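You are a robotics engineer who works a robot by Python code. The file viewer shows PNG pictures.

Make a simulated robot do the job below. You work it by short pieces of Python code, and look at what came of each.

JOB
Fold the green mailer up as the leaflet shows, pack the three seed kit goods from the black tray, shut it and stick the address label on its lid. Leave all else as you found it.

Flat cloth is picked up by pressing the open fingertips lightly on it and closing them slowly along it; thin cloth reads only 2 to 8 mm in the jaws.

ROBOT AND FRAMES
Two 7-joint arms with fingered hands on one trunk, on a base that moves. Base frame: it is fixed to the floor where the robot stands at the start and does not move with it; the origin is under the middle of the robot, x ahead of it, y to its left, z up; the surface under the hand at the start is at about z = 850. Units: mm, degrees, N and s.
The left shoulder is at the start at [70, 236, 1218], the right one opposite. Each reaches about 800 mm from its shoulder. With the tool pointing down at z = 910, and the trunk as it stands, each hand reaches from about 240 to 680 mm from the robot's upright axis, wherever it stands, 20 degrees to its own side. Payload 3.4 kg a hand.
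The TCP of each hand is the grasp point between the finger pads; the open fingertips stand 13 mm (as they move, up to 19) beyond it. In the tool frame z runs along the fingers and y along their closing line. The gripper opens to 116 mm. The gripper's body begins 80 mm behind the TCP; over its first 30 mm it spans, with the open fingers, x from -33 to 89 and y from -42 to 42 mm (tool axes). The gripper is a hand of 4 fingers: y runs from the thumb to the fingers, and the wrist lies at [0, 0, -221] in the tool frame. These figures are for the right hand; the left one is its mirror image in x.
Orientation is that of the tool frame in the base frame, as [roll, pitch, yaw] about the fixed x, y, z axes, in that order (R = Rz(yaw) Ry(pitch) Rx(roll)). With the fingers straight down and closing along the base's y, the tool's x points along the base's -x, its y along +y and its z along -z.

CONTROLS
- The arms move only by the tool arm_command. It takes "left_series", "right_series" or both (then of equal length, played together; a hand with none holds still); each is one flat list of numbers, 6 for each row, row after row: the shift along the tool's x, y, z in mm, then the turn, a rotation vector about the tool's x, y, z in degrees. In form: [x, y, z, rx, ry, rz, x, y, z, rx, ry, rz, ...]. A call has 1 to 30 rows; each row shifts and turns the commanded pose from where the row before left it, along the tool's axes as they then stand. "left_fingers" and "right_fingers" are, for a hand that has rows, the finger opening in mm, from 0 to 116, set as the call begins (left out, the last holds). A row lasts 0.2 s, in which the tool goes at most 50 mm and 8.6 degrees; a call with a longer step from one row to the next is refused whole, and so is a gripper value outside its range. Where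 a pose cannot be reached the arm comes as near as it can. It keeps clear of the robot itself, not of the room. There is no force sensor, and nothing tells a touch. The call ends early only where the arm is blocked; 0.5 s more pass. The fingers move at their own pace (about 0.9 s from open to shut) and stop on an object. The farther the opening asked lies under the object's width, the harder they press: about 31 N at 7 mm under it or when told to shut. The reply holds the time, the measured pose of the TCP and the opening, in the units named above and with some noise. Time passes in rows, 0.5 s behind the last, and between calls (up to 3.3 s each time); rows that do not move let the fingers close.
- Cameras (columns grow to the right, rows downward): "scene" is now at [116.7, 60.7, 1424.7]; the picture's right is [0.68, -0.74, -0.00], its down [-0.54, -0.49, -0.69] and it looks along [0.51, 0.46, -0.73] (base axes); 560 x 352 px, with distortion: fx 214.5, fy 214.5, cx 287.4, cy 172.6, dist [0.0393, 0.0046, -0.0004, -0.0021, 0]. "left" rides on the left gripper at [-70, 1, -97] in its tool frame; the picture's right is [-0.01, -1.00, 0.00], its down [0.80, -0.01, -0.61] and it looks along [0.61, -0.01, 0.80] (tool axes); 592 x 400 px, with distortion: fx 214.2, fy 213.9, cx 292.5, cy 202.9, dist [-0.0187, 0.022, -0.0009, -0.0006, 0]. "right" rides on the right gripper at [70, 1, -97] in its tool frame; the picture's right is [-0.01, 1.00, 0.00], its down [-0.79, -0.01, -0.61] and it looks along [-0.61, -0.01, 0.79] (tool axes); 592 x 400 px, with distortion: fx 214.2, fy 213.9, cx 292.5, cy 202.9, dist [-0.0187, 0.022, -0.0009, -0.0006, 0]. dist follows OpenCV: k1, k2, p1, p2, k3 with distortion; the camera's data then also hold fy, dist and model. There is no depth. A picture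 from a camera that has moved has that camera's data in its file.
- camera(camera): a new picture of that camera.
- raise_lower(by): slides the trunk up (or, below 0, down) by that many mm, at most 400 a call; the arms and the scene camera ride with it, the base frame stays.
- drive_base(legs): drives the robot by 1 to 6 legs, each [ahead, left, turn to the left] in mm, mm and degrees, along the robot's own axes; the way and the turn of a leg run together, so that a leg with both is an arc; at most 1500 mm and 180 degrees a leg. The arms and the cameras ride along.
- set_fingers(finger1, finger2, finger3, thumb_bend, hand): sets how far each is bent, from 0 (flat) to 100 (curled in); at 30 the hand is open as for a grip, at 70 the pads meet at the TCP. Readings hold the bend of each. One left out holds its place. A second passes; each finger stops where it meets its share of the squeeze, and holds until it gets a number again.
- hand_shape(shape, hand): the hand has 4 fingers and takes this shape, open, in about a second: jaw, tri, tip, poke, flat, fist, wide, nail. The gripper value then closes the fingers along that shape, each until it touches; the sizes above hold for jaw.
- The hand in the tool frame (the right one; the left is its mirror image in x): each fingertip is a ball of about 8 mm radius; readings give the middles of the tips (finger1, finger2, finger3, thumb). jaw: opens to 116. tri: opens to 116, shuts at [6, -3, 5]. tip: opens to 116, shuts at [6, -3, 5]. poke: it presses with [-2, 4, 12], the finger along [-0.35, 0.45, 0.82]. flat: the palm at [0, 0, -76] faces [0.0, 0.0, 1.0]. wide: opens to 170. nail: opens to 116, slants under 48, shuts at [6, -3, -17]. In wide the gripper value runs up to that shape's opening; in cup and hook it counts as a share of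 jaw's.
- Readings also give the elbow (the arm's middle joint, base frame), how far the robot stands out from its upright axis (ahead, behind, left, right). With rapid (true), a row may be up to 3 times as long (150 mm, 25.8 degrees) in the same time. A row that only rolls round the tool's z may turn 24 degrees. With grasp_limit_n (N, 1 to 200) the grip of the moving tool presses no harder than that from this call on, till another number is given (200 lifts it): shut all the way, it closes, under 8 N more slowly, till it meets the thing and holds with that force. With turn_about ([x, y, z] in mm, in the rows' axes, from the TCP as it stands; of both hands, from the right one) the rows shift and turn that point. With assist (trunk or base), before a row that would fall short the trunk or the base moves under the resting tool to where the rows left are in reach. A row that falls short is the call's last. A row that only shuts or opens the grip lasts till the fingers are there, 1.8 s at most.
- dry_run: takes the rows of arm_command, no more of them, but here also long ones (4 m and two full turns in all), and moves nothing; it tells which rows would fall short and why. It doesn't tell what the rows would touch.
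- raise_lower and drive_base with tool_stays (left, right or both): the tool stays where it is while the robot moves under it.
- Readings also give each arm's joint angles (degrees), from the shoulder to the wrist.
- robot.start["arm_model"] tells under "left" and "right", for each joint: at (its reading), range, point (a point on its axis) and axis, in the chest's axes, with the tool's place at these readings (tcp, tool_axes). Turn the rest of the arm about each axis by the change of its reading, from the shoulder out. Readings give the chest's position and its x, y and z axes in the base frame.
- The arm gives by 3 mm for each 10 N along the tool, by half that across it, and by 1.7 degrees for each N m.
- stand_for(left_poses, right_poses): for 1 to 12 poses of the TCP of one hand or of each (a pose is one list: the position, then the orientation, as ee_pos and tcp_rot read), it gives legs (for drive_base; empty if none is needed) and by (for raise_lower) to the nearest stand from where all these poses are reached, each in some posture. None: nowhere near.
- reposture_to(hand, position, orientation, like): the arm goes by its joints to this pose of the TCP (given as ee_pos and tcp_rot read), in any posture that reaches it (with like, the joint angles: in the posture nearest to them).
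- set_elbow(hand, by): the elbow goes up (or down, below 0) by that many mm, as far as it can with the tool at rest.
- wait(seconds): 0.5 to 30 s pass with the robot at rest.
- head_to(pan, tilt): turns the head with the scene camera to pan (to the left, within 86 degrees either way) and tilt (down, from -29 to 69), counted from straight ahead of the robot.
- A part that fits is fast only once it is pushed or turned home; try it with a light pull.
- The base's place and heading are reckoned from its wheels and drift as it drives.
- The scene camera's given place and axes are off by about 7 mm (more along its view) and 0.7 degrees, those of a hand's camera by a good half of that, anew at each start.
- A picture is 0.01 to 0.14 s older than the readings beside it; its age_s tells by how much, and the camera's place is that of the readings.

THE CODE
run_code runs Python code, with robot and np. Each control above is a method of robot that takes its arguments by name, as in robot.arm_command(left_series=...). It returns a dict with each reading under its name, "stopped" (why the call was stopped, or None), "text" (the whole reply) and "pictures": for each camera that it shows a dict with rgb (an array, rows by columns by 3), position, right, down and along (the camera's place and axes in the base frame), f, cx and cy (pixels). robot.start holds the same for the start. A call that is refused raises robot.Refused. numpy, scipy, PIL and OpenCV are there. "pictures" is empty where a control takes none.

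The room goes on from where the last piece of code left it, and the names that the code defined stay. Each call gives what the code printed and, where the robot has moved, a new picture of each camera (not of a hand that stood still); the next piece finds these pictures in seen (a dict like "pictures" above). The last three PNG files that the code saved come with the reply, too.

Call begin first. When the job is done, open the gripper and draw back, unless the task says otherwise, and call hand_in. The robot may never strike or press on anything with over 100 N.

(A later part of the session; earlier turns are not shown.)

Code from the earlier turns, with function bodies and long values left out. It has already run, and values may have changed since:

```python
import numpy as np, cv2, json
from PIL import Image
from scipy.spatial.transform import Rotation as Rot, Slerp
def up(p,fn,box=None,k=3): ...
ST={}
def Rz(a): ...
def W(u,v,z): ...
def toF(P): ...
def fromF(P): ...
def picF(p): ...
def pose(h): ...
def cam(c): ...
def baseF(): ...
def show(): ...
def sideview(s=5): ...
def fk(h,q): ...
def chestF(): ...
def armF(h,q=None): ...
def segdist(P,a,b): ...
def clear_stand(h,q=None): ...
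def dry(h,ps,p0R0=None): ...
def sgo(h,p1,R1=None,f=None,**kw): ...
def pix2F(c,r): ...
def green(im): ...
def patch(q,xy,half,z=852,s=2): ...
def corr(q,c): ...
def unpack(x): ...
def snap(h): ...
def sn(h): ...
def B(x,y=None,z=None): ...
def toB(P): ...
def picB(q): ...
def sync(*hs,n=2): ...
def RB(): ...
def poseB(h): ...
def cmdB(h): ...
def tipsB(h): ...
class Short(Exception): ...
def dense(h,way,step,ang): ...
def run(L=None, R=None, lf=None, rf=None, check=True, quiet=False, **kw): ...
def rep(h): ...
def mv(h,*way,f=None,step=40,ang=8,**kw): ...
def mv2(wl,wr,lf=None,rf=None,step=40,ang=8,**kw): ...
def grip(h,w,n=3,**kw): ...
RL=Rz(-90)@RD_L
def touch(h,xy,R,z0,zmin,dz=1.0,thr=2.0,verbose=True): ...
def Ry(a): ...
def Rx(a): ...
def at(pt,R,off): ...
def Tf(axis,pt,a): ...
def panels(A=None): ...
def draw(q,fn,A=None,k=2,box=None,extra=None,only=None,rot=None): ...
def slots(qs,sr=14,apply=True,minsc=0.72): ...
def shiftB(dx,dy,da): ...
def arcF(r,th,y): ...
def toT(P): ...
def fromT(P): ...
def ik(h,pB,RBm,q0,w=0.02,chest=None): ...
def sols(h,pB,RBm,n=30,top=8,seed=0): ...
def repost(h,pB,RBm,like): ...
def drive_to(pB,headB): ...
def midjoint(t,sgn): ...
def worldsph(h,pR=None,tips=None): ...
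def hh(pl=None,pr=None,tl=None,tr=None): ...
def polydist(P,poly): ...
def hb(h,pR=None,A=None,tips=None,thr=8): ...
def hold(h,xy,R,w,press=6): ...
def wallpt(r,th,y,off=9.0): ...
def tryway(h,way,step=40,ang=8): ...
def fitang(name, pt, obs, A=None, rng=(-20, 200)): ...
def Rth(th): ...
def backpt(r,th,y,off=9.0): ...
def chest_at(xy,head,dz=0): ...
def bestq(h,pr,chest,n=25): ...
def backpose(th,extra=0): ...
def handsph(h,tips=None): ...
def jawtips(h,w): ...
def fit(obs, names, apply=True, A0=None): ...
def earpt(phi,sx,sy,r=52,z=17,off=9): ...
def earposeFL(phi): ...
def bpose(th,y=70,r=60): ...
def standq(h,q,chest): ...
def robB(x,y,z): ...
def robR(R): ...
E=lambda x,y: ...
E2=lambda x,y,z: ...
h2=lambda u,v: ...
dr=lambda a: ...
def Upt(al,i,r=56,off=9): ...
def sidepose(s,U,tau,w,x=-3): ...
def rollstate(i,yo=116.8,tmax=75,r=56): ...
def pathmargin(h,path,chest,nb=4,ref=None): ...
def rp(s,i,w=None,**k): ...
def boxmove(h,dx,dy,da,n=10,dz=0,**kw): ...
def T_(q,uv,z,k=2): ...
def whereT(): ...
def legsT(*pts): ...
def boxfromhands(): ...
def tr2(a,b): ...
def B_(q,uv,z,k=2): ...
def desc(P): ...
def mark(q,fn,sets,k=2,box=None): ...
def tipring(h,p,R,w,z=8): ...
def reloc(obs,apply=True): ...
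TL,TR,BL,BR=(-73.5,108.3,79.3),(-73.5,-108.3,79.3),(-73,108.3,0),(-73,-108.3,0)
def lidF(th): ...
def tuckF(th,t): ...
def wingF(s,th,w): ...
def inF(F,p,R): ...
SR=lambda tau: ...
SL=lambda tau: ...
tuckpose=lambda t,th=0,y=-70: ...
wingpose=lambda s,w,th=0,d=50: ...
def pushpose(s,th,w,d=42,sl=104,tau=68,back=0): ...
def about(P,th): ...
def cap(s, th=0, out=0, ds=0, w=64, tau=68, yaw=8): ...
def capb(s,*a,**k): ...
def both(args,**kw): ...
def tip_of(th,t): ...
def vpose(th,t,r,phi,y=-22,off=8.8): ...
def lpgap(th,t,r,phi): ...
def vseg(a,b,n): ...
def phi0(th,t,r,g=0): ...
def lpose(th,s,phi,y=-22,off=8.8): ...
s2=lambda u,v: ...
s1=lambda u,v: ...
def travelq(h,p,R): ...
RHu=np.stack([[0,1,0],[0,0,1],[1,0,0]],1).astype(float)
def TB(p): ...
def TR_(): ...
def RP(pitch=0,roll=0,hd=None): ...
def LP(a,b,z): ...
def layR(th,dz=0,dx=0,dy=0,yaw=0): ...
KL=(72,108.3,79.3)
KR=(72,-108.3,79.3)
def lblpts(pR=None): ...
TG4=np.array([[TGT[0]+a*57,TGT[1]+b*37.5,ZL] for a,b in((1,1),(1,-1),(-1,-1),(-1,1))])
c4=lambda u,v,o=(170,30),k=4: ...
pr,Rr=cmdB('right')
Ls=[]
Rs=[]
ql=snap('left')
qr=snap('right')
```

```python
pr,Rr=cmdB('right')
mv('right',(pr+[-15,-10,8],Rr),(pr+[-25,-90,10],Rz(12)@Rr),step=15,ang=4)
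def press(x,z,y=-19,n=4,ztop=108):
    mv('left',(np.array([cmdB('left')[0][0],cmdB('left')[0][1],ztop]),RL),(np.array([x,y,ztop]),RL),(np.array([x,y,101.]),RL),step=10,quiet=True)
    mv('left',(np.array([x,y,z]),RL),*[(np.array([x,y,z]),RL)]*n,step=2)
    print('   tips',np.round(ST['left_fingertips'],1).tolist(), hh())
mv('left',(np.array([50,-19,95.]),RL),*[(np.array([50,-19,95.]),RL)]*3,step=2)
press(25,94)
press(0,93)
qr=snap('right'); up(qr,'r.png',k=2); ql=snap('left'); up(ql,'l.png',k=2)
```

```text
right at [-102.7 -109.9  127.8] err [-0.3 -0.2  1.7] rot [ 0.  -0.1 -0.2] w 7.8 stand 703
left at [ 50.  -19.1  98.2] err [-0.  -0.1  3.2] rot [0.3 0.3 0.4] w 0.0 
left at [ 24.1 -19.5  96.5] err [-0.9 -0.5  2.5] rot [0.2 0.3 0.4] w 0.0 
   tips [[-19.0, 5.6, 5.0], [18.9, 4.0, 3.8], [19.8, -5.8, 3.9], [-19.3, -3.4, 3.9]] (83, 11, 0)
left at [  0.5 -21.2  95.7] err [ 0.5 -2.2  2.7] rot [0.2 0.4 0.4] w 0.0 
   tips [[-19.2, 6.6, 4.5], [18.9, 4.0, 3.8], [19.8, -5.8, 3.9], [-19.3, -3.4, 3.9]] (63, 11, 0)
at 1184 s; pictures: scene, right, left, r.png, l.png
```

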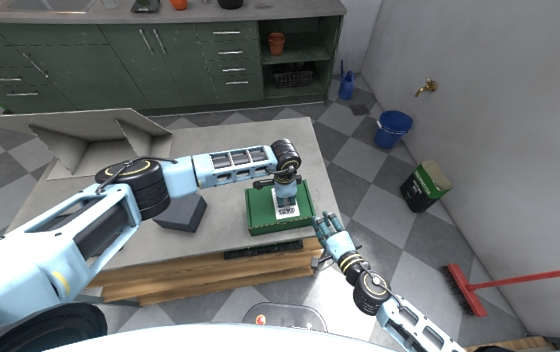

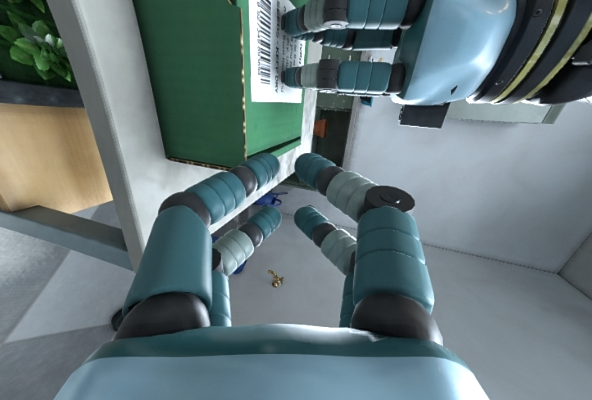

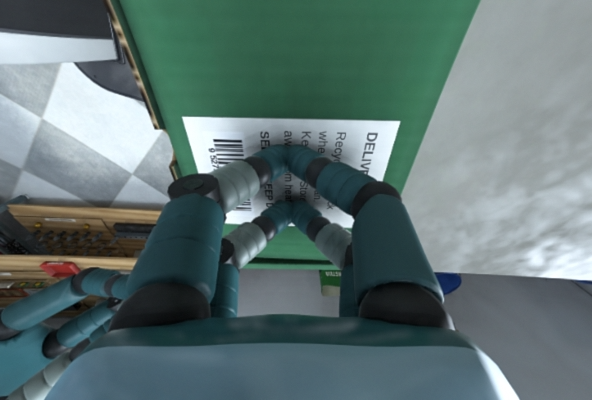

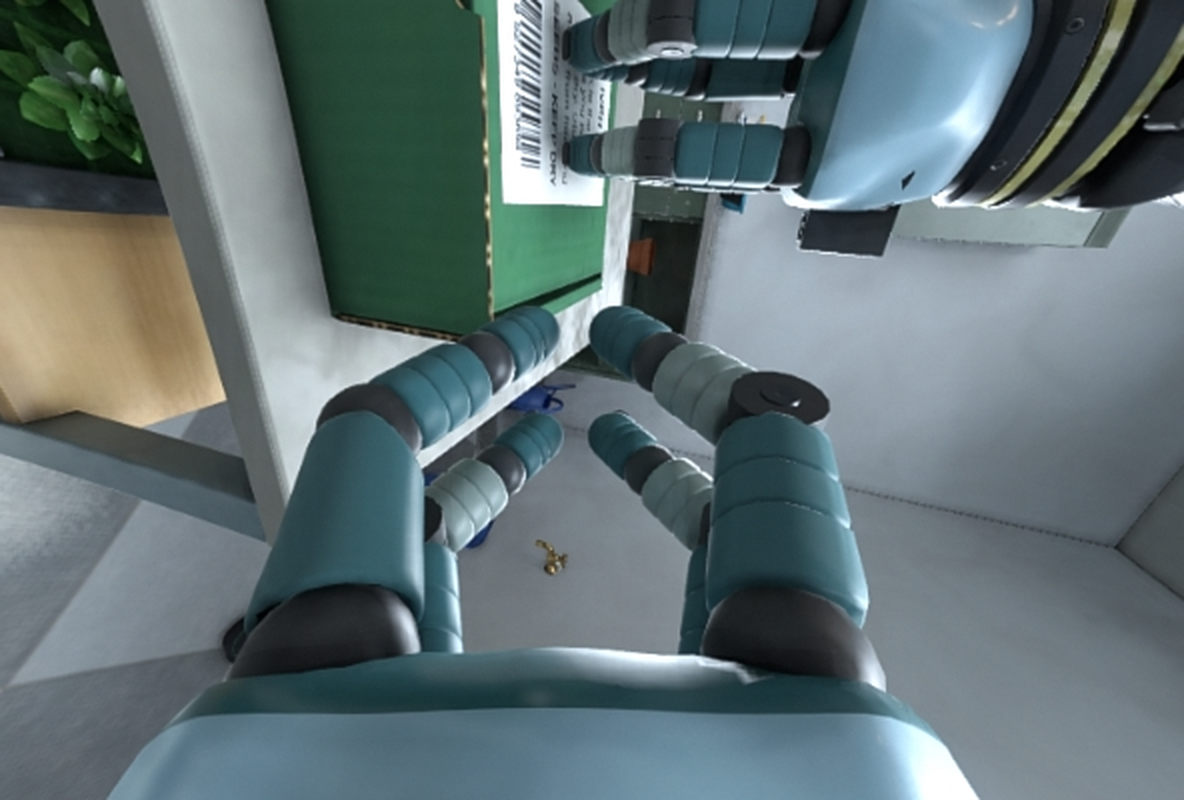

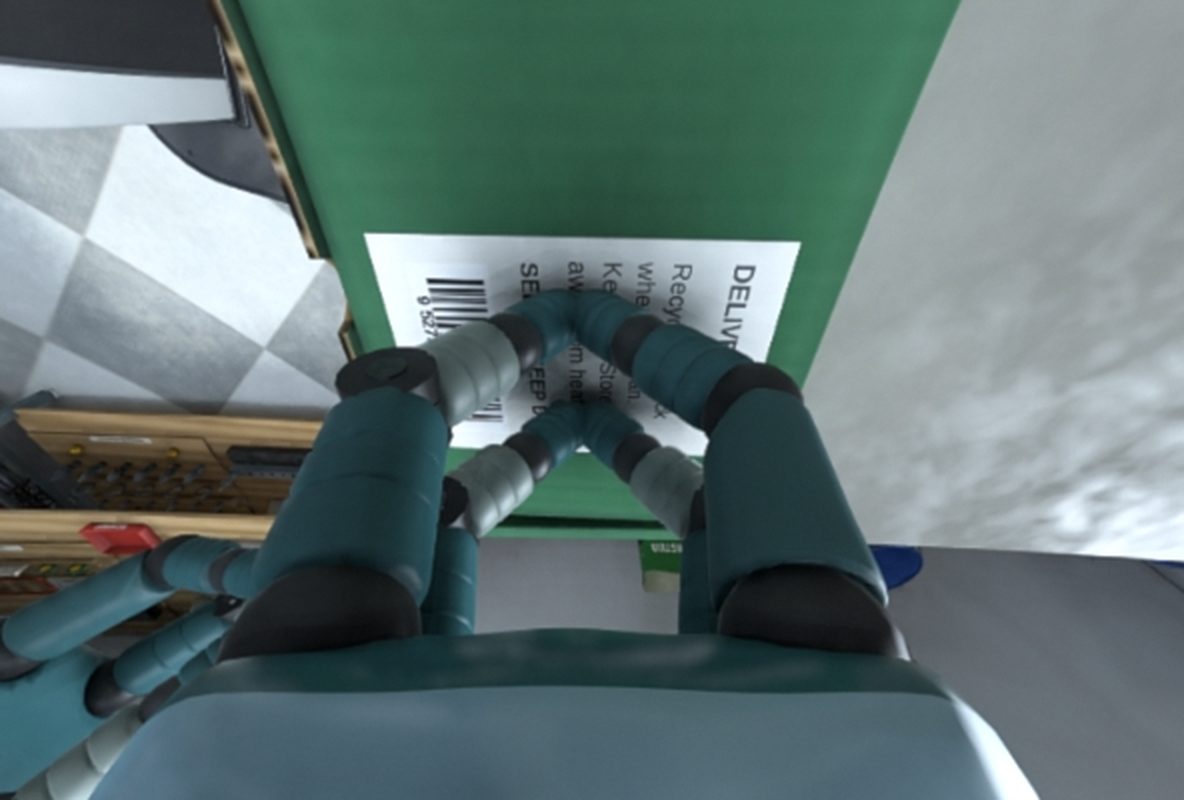

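```python
pr,Rr=cmdB('right')
mv('right',(pr+[-10,-30,0],Rr),step=15,ang=4)
press(-24,92); press(-44,91.5)
qr=snap('right'); up(qr,'r.png',k=2); ql=snap('left'); up(ql,'l.png',k=2)
```

```text
right at [-111.1 -140.4  128. ] err [ 1.4 -0.7  1.9] rot [ 0.  -0.1 -0.1] w 7.8 stand 733
left at [-24.7 -20.8  94.8] err [-0.7 -1.8  2.8] rot [0.2 0.4 0.4] w 0.0 
   tips [[-19.2, 6.6, 4.5], [18.9, 4.0, 3.8], [19.8, -5.8, 3.9], [-19.3, -3.4, 3.9]] (76, 11, 0)
left at [-44.4 -21.5  95.1] err [-0.4 -2.5  3.6] rot [0.1 0.4 0.3] w 0.0 
   tips [[-19.2, 6.6, 4.5], [18.9, 4.0, 3.8], [19.8, -5.8, 3.9], [-19.3, -3.4, 3.9]] (68, 11, 0)
at 1193 s; pictures: scene, right, left, r.png, l.png
```

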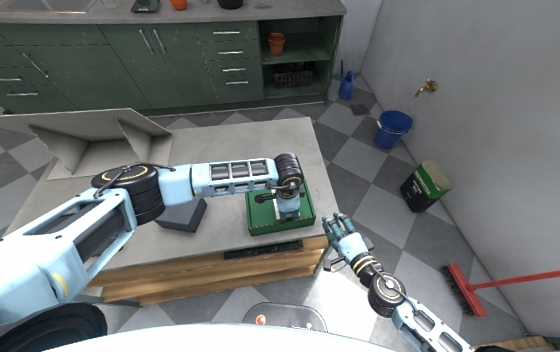

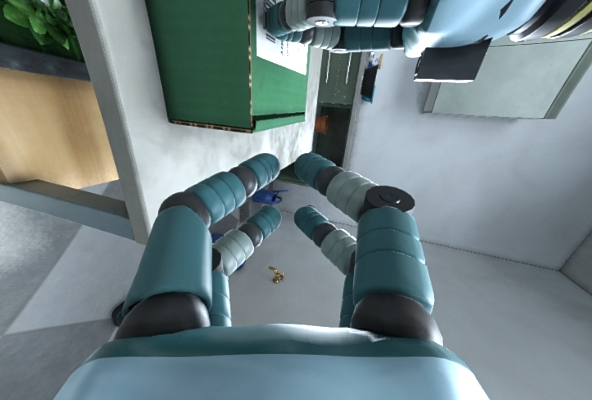

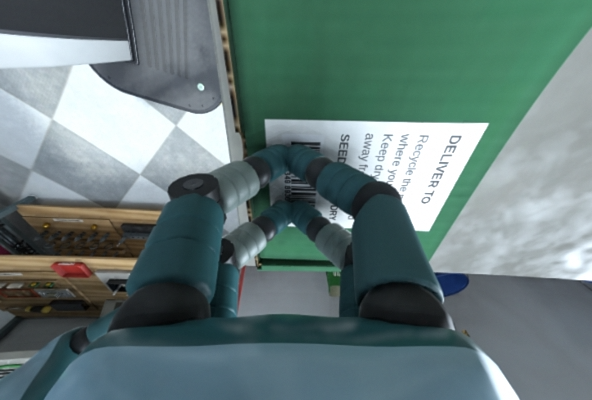

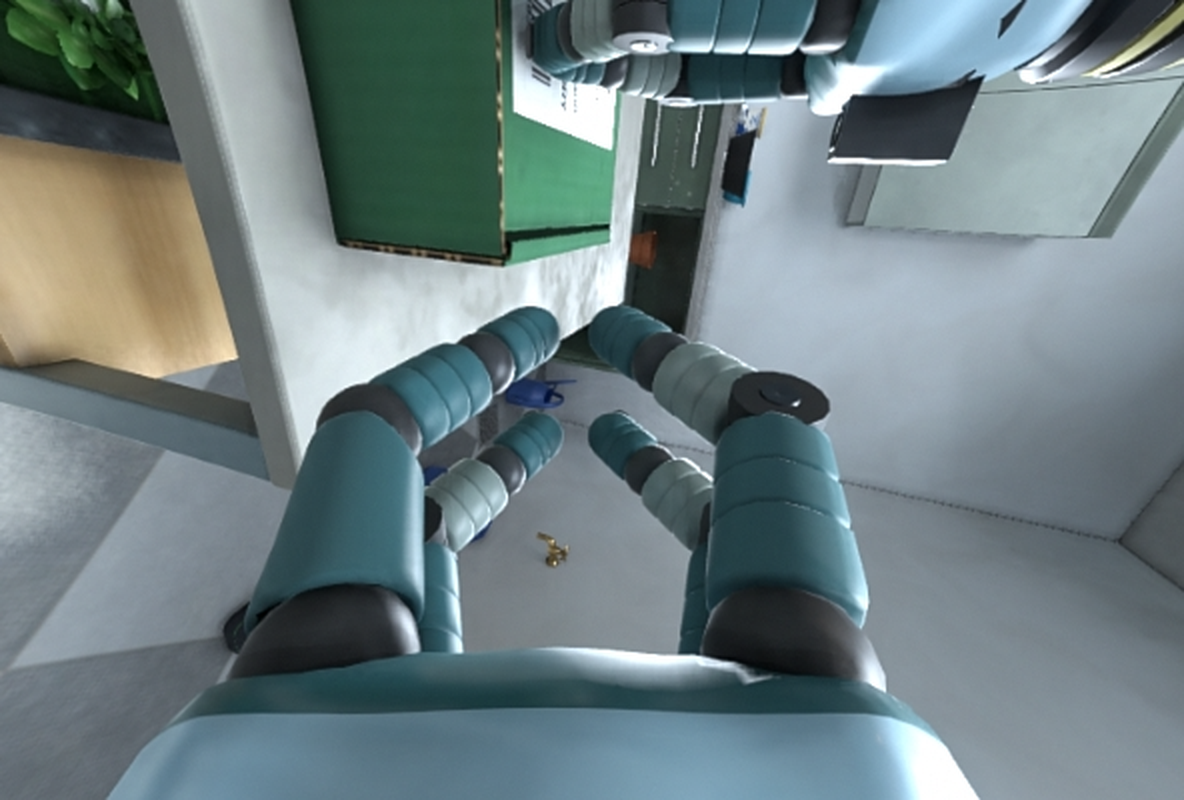

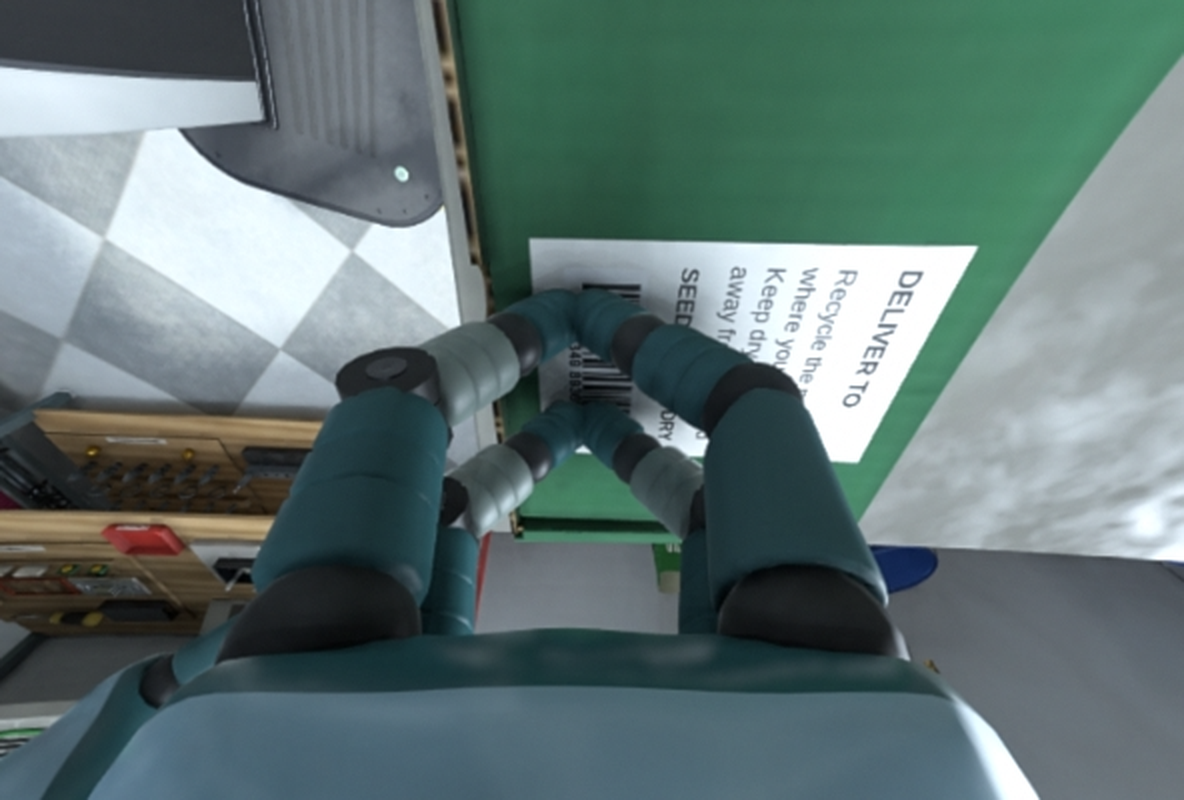

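```python
for x,z in((-44,92),(0,93),(44,95)):
    for y in(-7,-28):
        press(x,z,y=y,n=2)
press(0,92.5,y=-18,n=10)
mv('left',(np.array([0,-18,115.]),RL),(np.array([0,45,215.]),RL),step=20)
grip('left',116,n=5)
ql=snap('left'); mark(ql,'l.png',[(TG4,(255,0,0)),([TL,TR,KL,KR],(0,255,255))],k=4,box=(170,20,420,270))
```

```text
left at [-44.3  -8.6  94. ] err [-0.3 -1.6  2. ] rot [-0.   0.3  0.5] w 0.0 
   tips [[-19.2, 6.6, 4.5], [18.9, 4.0, 3.8], [19.8, -5.8, 3.9], [-19.3, -3.4, 3.9]] (79, 11, 0)
left at [-44.3 -29.2  95.3] err [-0.3 -1.2  3.3] rot [0.1 0.4 0.4] w 0.0 
   tips [[-19.2, 6.6, 4.5], [18.9, 4.0, 3.8], [19.8, -5.8, 3.9], [-19.3, -3.4, 3.9]] (59, 11, 0)
left at [-0.1 -8.5 95.4] err [-0.1 -1.5  2.4] rot [-0.   0.2  0.5] w 0.0 
   tips [[-19.2, 6.6, 4.5], [18.9, 4.0, 3.8], [19.8, -5.8, 3.9], [-19.3, -3.4, 3.9]] (100, 11, 0)
left at [ -0.7 -28.6  96.4] err [-0.7 -0.6  3.4] rot [0.2 0.4 0.3] w 0.0 
   tips [[-19.2, 5.2, 5.2], [18.9, 4.0, 3.8], [19.8, -5.8, 3.9], [-19.3, -3.4, 3.9]] (84, 11, 0)
left at [42.8 -6.9 97.4] err [-1.2  0.1  2.4] rot [0.2 0.4 0.2] w 0.0 
   tips [[-19.5, 5.3, 4.6], [18.9, 4.0, 3.8], [19.8, -5.8, 3.9], [-19.3, -3.4, 3.9]] (131, 11, 0)
left at [ 44.1 -29.6  96.7] err [ 0.1 -1.6  1.7] rot [0.2 0.4 0.2] w 0.0 
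   tips [[-19.5, 5.3, 4.6], [18.9, 4.0, 3.8], [19.8, -5.8, 3.9], [-19.3, -3.4, 3.9]] (119, 11, 0)
left at [ -1.  -20.4  96.9] err [-1.  -2.4  4.4] rot [0.2 0.4 0.3] w 0.0 
   tips [[-19.5, 5.3, 4.6], [18.9, 4.0, 3.8], [19.8, -5.8, 3.9], [-19.3, -3.4, 3.9]] (91, 11, 0)
left at [  0.7  43.4 215.2] err [ 0.7 -1.6  0.2] rot [-0.1  0.3  0.3] w 0.0 
left at [  0.8  43.1 215.1] err [ 0.8 -1.9  0.1] rot [-0.1  0.4  0.3] w 115.7
at 1221 s; pictures: scene, left, l.png
```

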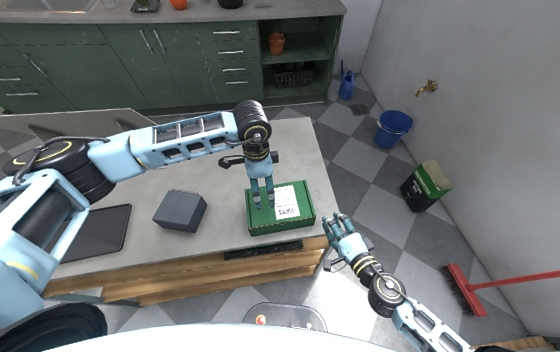

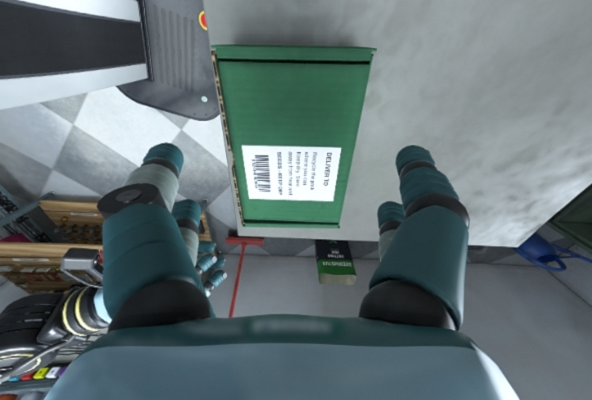

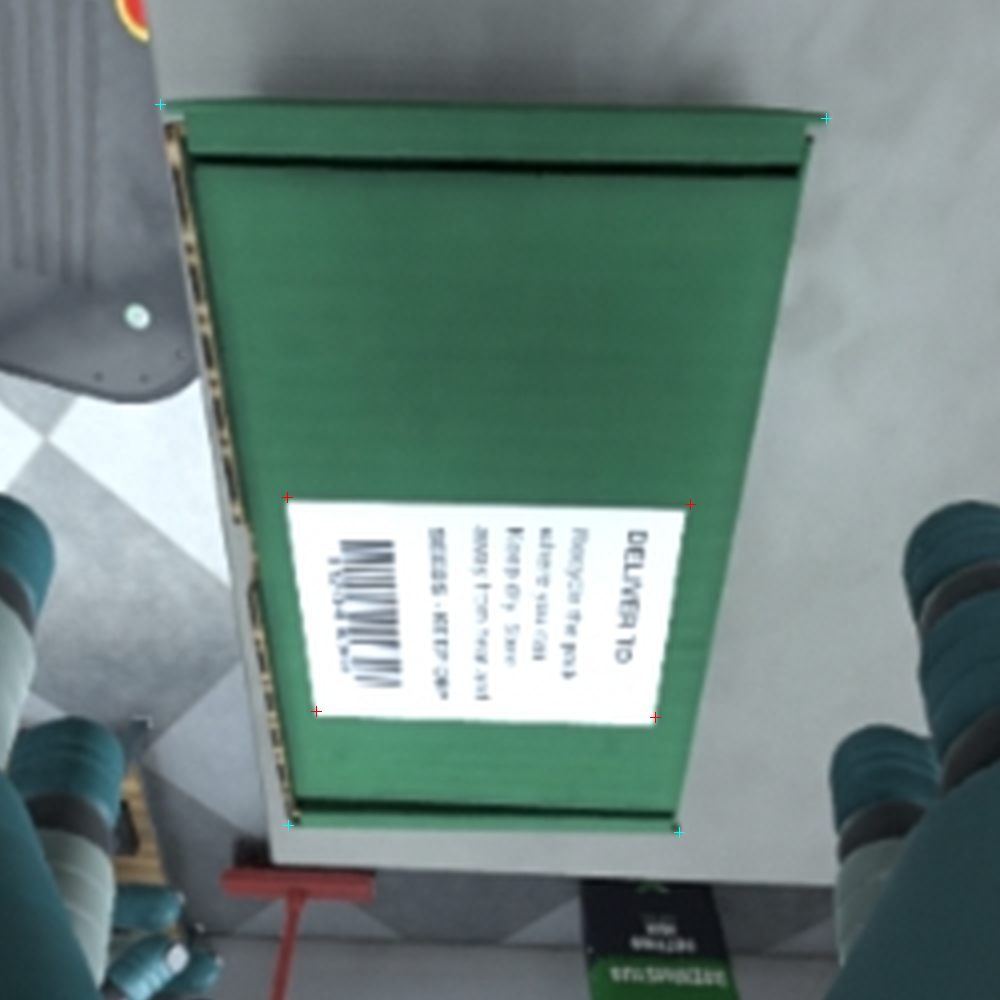

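```python
Q0=ql
grip('left',76,n=4)
mv('left',(np.array([-5,-18,125.]),RL),(np.array([-5,-18,102.]),RL),step=15)
mv('left',(np.array([-5,-18,94.]),RL),(np.array([-5,-18,94.]),RL),step=2)
print(np.round(ST['left_fingertips'],1).tolist())
qa=snap('left'); ra=snap('right')
up(qa,'l.png',k=2)
```

```text
left at [  0.8  43.1 215.1] err [ 0.8 -1.9  0.1] rot [-0.1  0.4  0.3] w 77.2 
left at [ -5.3 -18.7 101.2] err [-0.3 -0.7 -0.8] rot [-0.   0.4  0.3] w 77.2 
left at [ -5.1 -18.5  96.6] err [-0.1 -0.5  2.6] rot [-0.   0.   0.4] w 77.1 
[[-19.5, 45.9, 5.0], [19.3, 46.2, 5.5], [18.8, -46.3, 5.1], [-19.3, -46.0, 5.4]]
at 1226 s; pictures: scene, left, l.png
```

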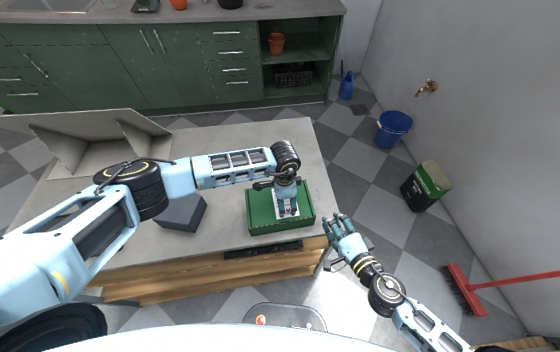

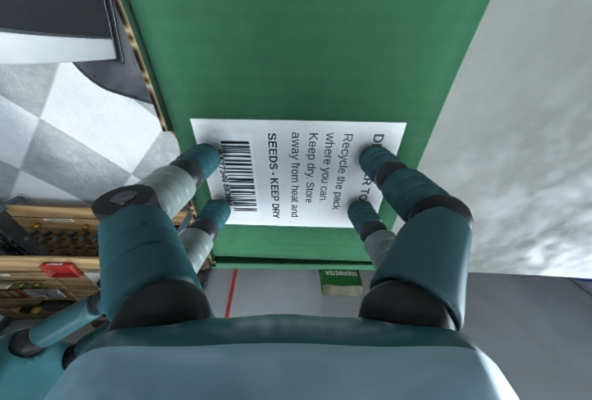

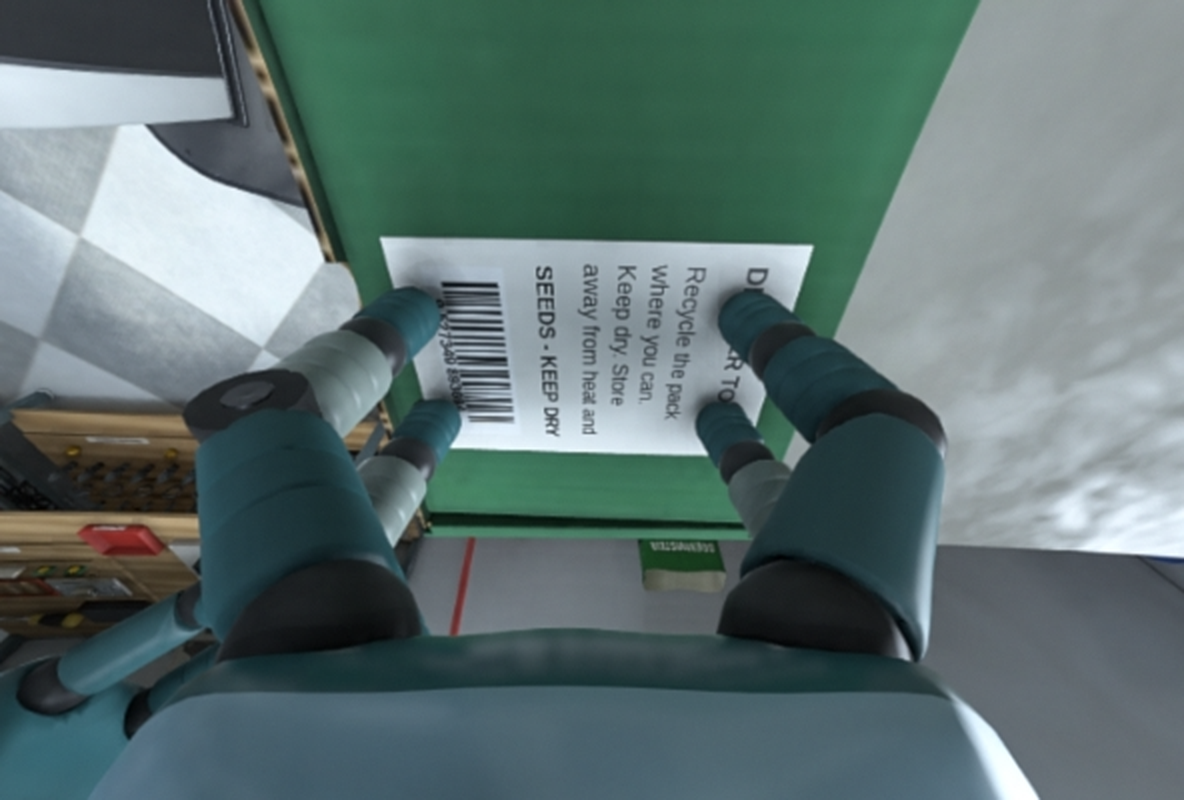

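```python
mv('left',(np.array([-5,-18,95.3]),RL),(np.array([3,-18,95.3]),RL),(np.array([3,-18,95.3]),RL),step=2)
qb=snap('left'); rb=snap('right')
up(qb,'l.png',k=2)
Image.fromarray(np.hstack([np.array(Image.fromarray(q['rgb']).crop((120,0,340,160)).resize((660,480),Image.LANCZOS)) for q in (ra,rb)])).save('r.png')
```

```text
left at [  3.1 -18.8  96.7] err [ 0.1 -0.8  1.4] rot [-0.1  0.1  0.3] w 75.6
at 1228 s; pictures: scene, left, l.png, r.png
```

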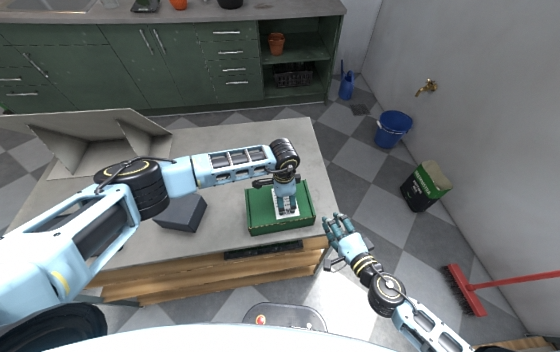

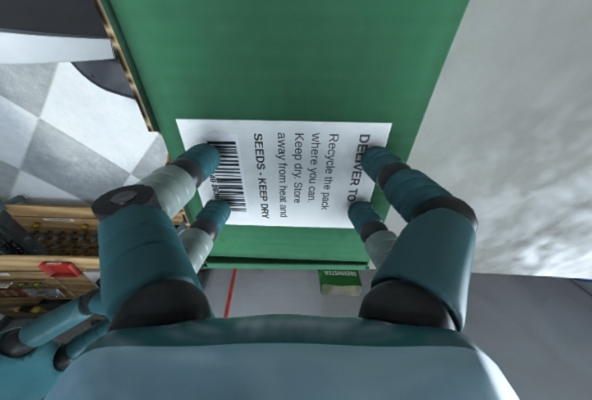

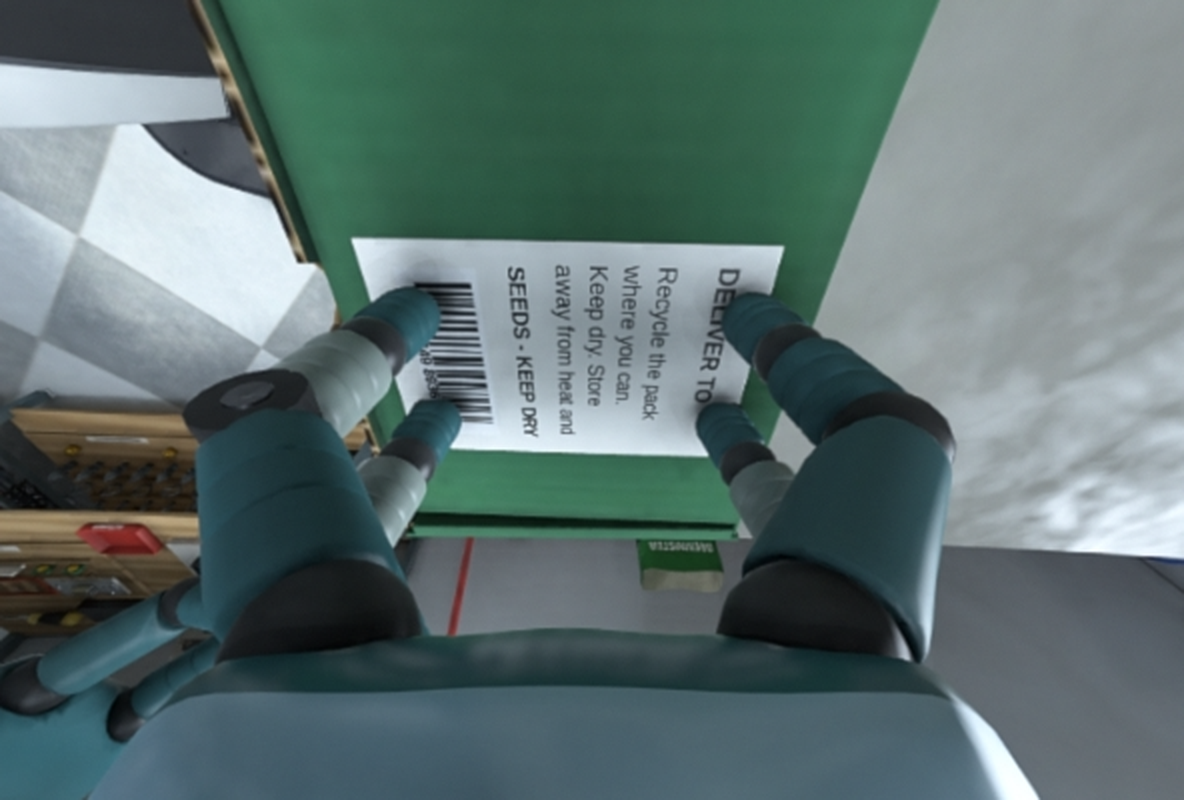

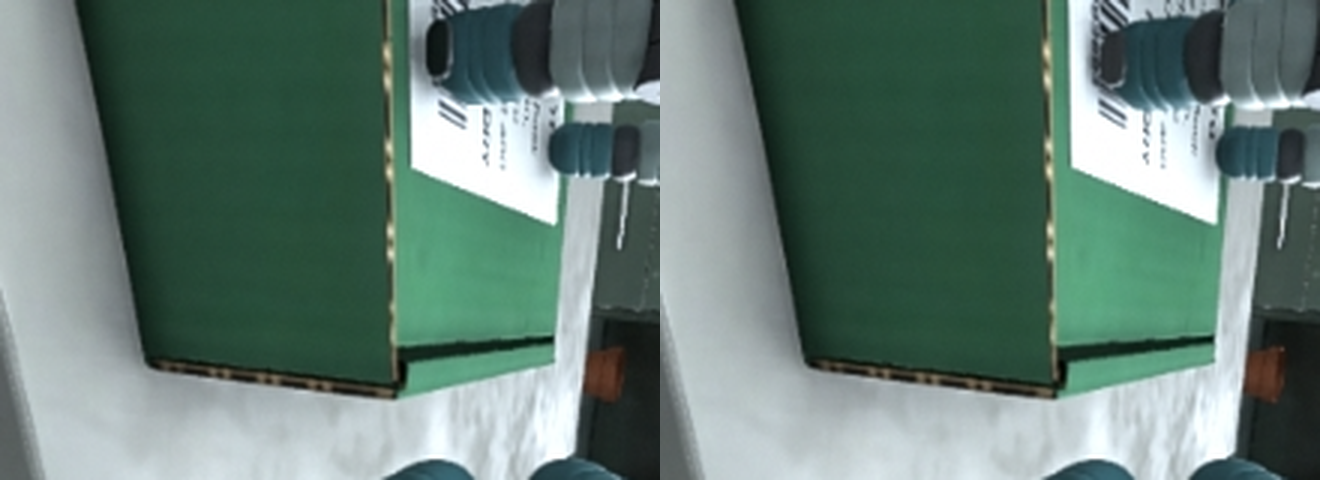

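```python
mv('left',(np.array([3,-18,125.]),RL),step=10)
grip('left',0,n=10)
for y in(-8,-27):
    mv('left',(np.array([-45,y,112.]),RL),(np.array([-45,y,101.]),RL),step=20,quiet=True)
    mv('left',(np.array([-45,y,92.5]),RL),step=2)
    mv('left',(np.array([0,y,93.8]),RL),step=5)
    mv('left',(np.array([46,y,95.2]),RL),step=5)
    mv('left',(np.array([46,y,112.]),RL),step=8,quiet=True)
mv('left',(np.array([0,45,215.]),RL),step=25)
grip('left',116,n=5)
ql=snap('left'); mark(ql,'l.png',[(TG4,(255,0,0)),([TL,TR,KL,KR],(0,255,255))],k=4,box=(170,20,420,270))
```

```text
left at [  3.3 -19.2 124.9] err [ 0.3 -1.2 -0.1] rot [-0.   0.4  0.4] w 77.6 
left at [  3.3 -19.  124.9] err [ 0.3 -1.  -0.1] rot [0.1 0.4 0.4] w 0.2 
left at [-45.6  -9.3  93.7] err [-0.6 -1.3  1.2] rot [0.1 0.4 0.4] w 0.2 
left at [ -2.4 -10.1  94.6] err [-2.4 -2.1  0.8] rot [0.1 0.5 0.3] w 0.2 
left at [44.2 -9.1 97.4] err [-1.8 -1.1  2.2] rot [-0.   0.6  0.3] w 0.2 
left at [-46.4 -29.   94.5] err [-1.4 -2.   2. ] rot [-0.   0.4  0.5] w 0.2 
left at [ -1.8 -29.2  95.1] err [-1.8 -2.2  1.3] rot [0.2 0.7 0.6] w 0.2 
left at [ 45.6 -27.   95.3] err [-0.4 -0.   0.1] rot [0.2 0.6 0.6] w 0.2 
left at [ -0.2  45.3 213.5] err [-0.2  0.3 -1.5] rot [-0.1  0.2  0.4] w 0.2 
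left at [ -0.1  45.1 213.6] err [-0.1  0.1 -1.4] rot [-0.   0.5  0.4] w 115.1
at 1255 s; pictures: scene, left, l.png
```

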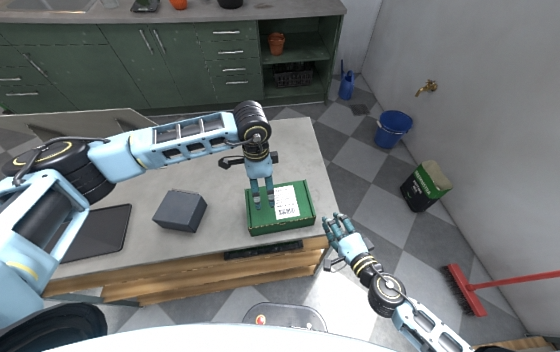

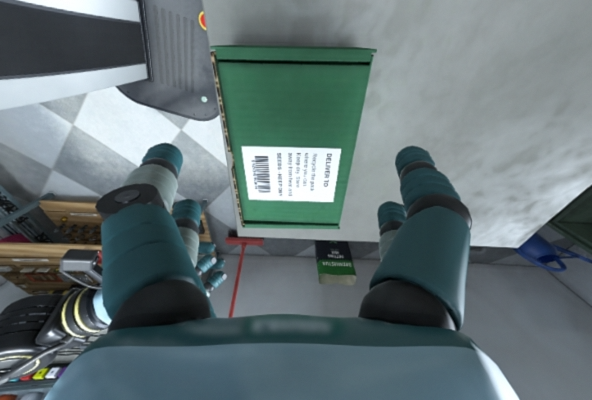

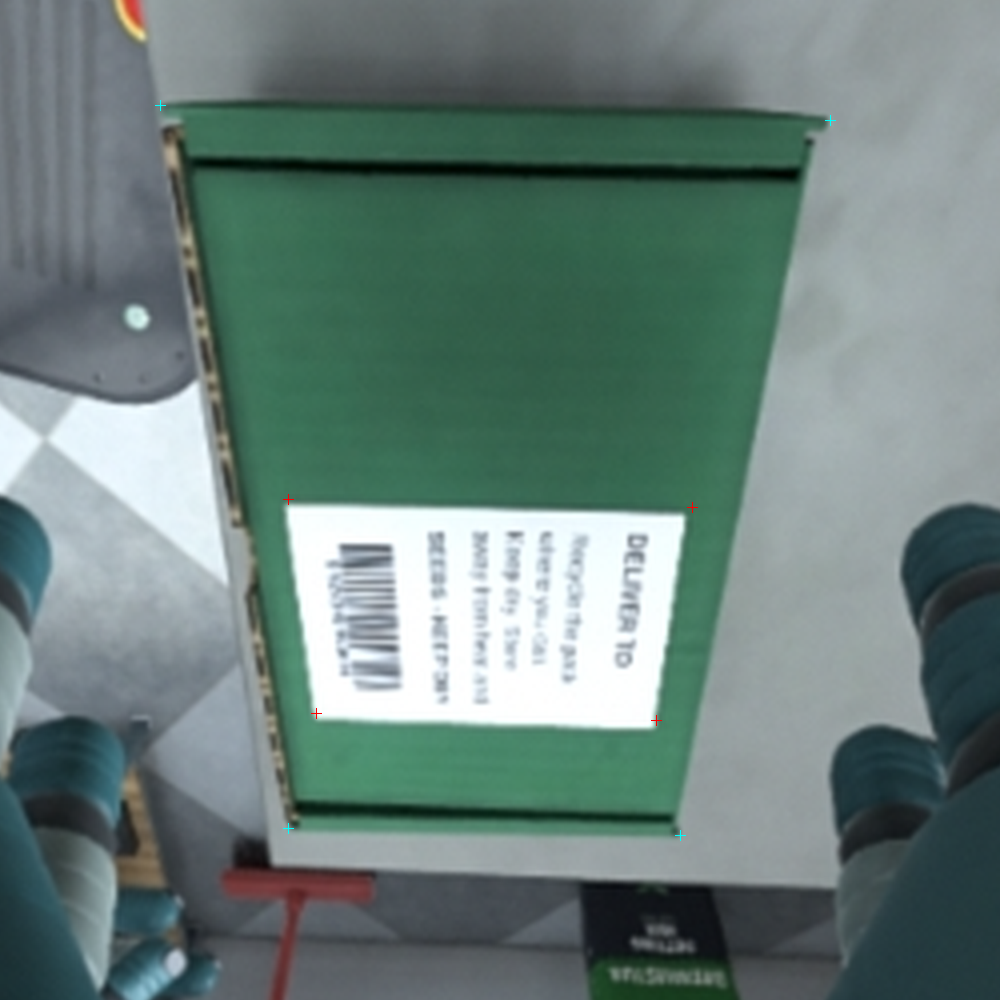

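```python
mv('left',(np.array([15,75,235.]),RL),step=25)
grip('right',0,n=4)
Rk=Ry(10)@RHu
S=worldsph('right',(np.zeros(3),Rk)); low=S[:,2]-S[:,3]
for k in np.argsort(low)[:8]: print(S[k].round(1),low[k].round(1))
way=[(np.array([-95,-110,150.]),Ry(15)@RHu),(np.array([-30,-18,150.]),Rk),(np.array([15,-18,135.]),Rk)]
print(tryway('right',way,25,4),[(hh(None,w),hb('right',w,thr=20)) for w in way])
```

```text
left at [ 14.5  73.8 233.9] err [-0.5 -1.2 -1.1] rot [-0.2  0.3  0.3] w 115.1 
right at [-112.5 -139.5  128. ] err [-0.1  0.2  1.9] rot [ 0.   0.  -0.1] w 0.0 stand 731
[-36.9 -18.7 -29.7   8.7  22. ] -38.4
[-36.5  18.2 -28.5   8.7  23. ] -37.2
[-45.5 -18.7 -26.4  10.   12. ] -36.4
[-45.1  18.2 -25.5  10.   13. ] -35.5
[-30.3 -18.7 -25.6   8.7  22. ] -34.3
[-29.8  18.2 -24.6   8.7  23. ] -33.3
[-54.  -18.7 -23.1  10.   12. ] -33.1
[-53.7  18.2 -22.5  10.   13. ] -32.5
every row is in reach [((146, 1, 33), ''), ((49, 1, 10), ''), ((46, 1, 33), 'lid:18(22)')]
at 1257 s; pictures: scene, right, left
```

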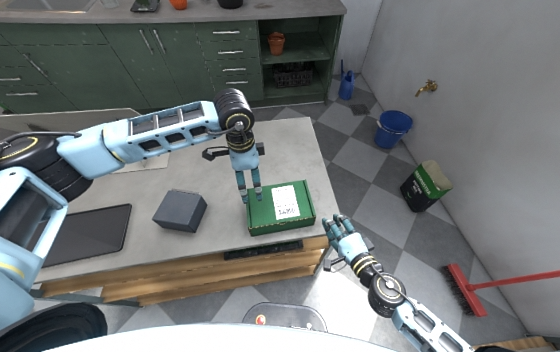

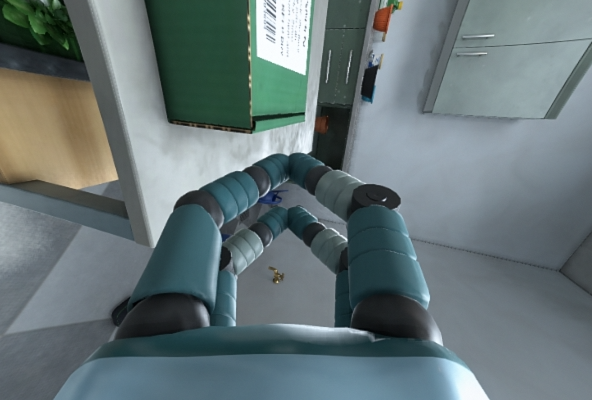

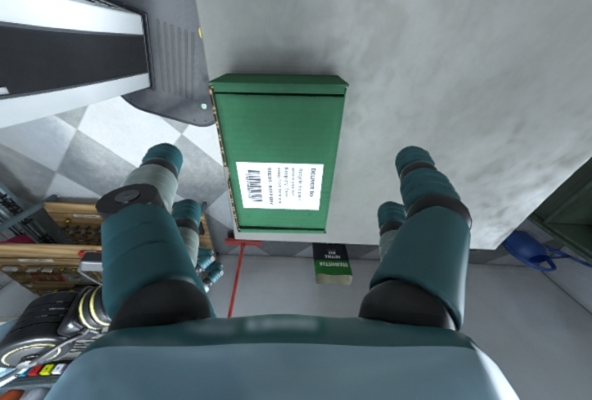

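```python
mv('right',*way[:2],(np.array([25,-18,135.]),Rk),step=25,ang=4)
for z in(128,124,121):
    mv('right',(np.array([25,-18,z*1.]),Rk),step=3); print('   ',np.round(ST['right_fingertips'],1).tolist())
qr=snap('right'); up(qr,'r.png',k=2); ql=snap('left'); up(ql,'l.png',k=4,box=(150,40,400,280))
```

```text
right at [ 24.6 -18.  137. ] err [-0.4  0.   2. ] rot [ 0.1 -0.  -0.1] w 0.0 stand 546
right at [ 24.1 -19.1 129.1] err [-0.9 -1.1  1.1] rot [ 0.1  0.1 -0.1] w 0.0 stand 548
    [[19.3, 5.7, 4.8], [-18.5, 4.7, 4.0], [-18.7, -4.8, 3.6], [18.2, -4.4, 4.5]]
right at [ 25.9 -19.4 126.3] err [ 0.9 -1.4  2.3] rot [ 0.1  0.1 -0.1] w 0.0 stand 549
    [[19.3, 5.7, 4.8], [-18.5, 4.7, 4.0], [-18.7, -4.8, 3.6], [18.2, -4.4, 4.5]]
right at [ 25.8 -18.3 123.5] err [ 0.8 -0.3  2.5] rot [ 0.1 -0.  -0.1] w 0.0 stand 549
    [[19.3, 5.7, 4.8], [-18.5, 4.7, 4.0], [-18.7, -4.8, 3.6], [18.2, -4.4, 4.5]]
at 1264 s; pictures: scene, right, r.png, l.png
```

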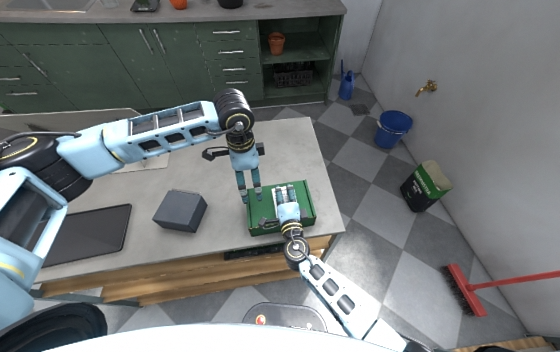

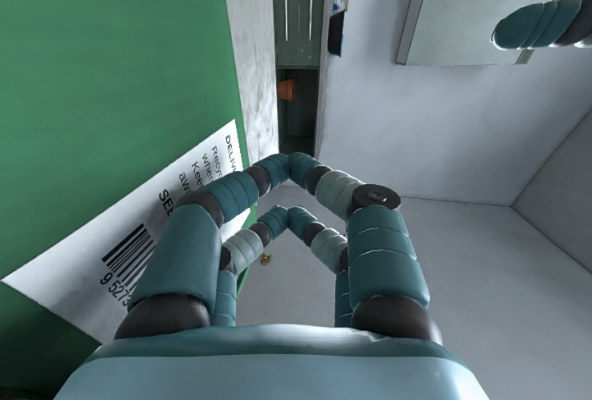

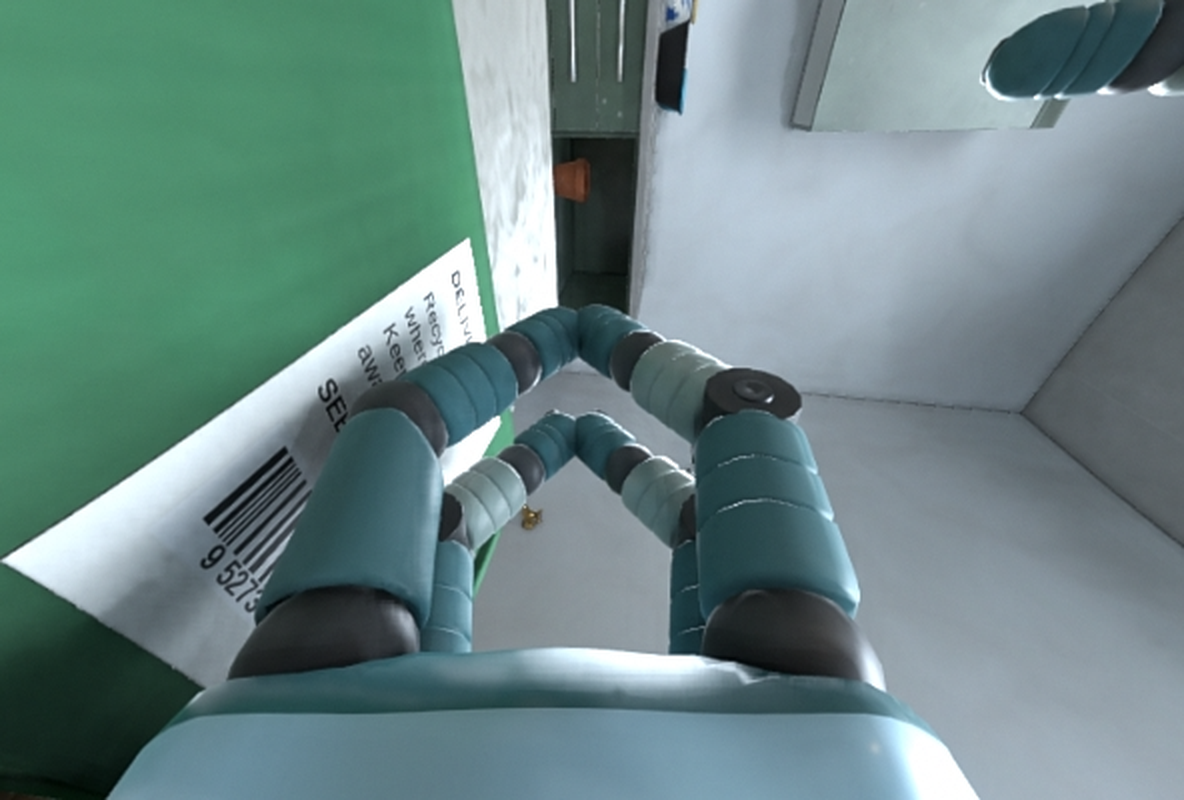

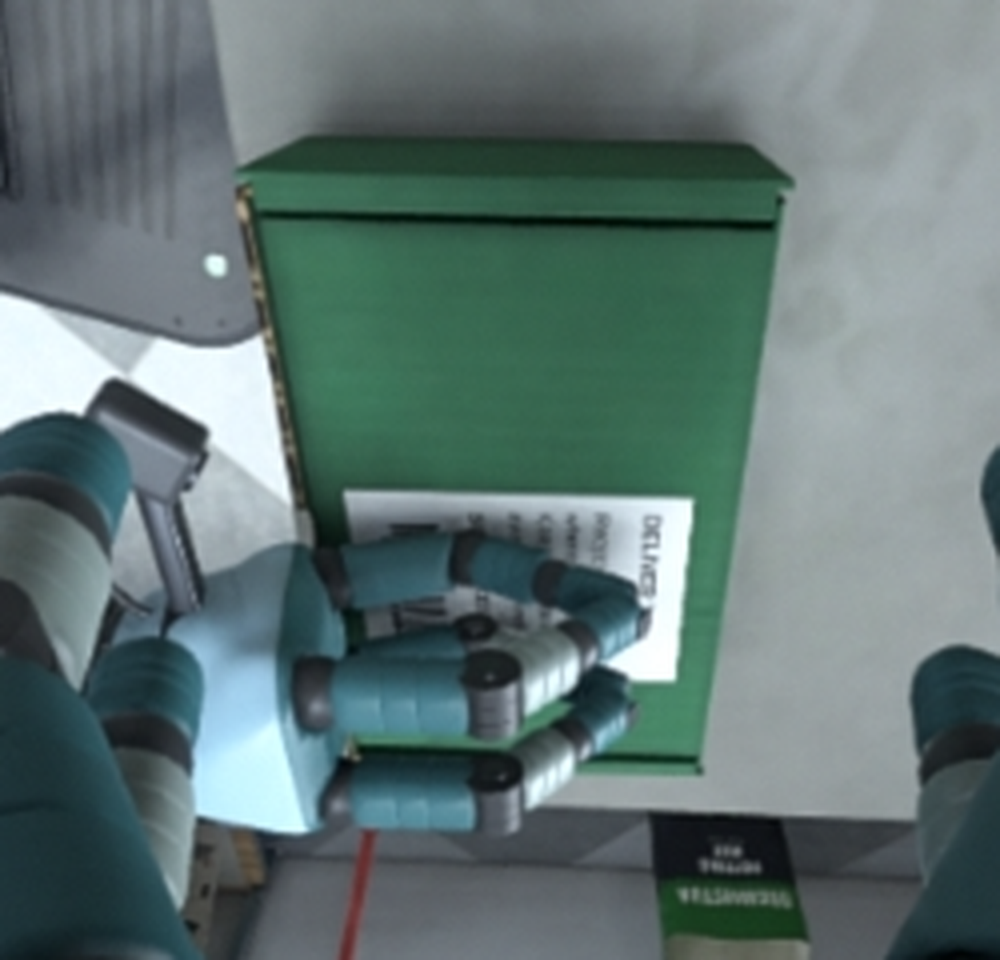

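```python
for z in(118,116,114,112,110):
    mv('right',(np.array([25,-18,z*1.]),Rk),step=3); p,R=poseB('right')
    rv=np.degrees(Rot.from_matrix(R@Rk.T).as_rotvec()); print('   ',np.round(ST['right_fingertips'],1).tolist())
    if rv[1]<-0.7 or p[2]-z>5: break
qa=snap('left'); qr=snap('right'); up(qr,'r.png',k=2)
```

```text
right at [ 24.5 -19.4 119.7] err [-0.5 -1.4  1.7] rot [ 0.1  0.1 -0.1] w 0.0 stand 550
    [[19.3, 5.7, 4.8], [-18.5, 4.7, 4.0], [-18.7, -4.8, 3.6], [18.2, -4.4, 4.5]]
right at [ 24.6 -19.1 119.4] err [-0.4 -1.1  3.4] rot [-0.2  0.4 -0.1] w 0.0 stand 551
    [[19.3, 5.7, 4.8], [-18.5, 4.7, 4.0], [-18.7, -4.8, 3.6], [18.2, -4.4, 4.5]]
right at [ 24.5 -19.1 119. ] err [-0.5 -1.1  5. ] rot [-0.2  0.4 -0.1] w 0.0 stand 551
    [[19.3, 5.7, 4.8], [-18.9, 6.4, 4.3], [-18.9, -4.1, 3.6], [18.2, -4.4, 4.5]]
right at [ 23.9 -18.8 117.8] err [-1.1 -0.8  5.8] rot [-0.1  0.6 -0.1] w 0.0 stand 551
    [[19.3, 5.7, 4.8], [-19.1, 6.6, 5.1], [-18.9, -4.1, 3.6], [18.2, -4.4, 4.5]]
at 1266 s; pictures: scene, right, r.png
```

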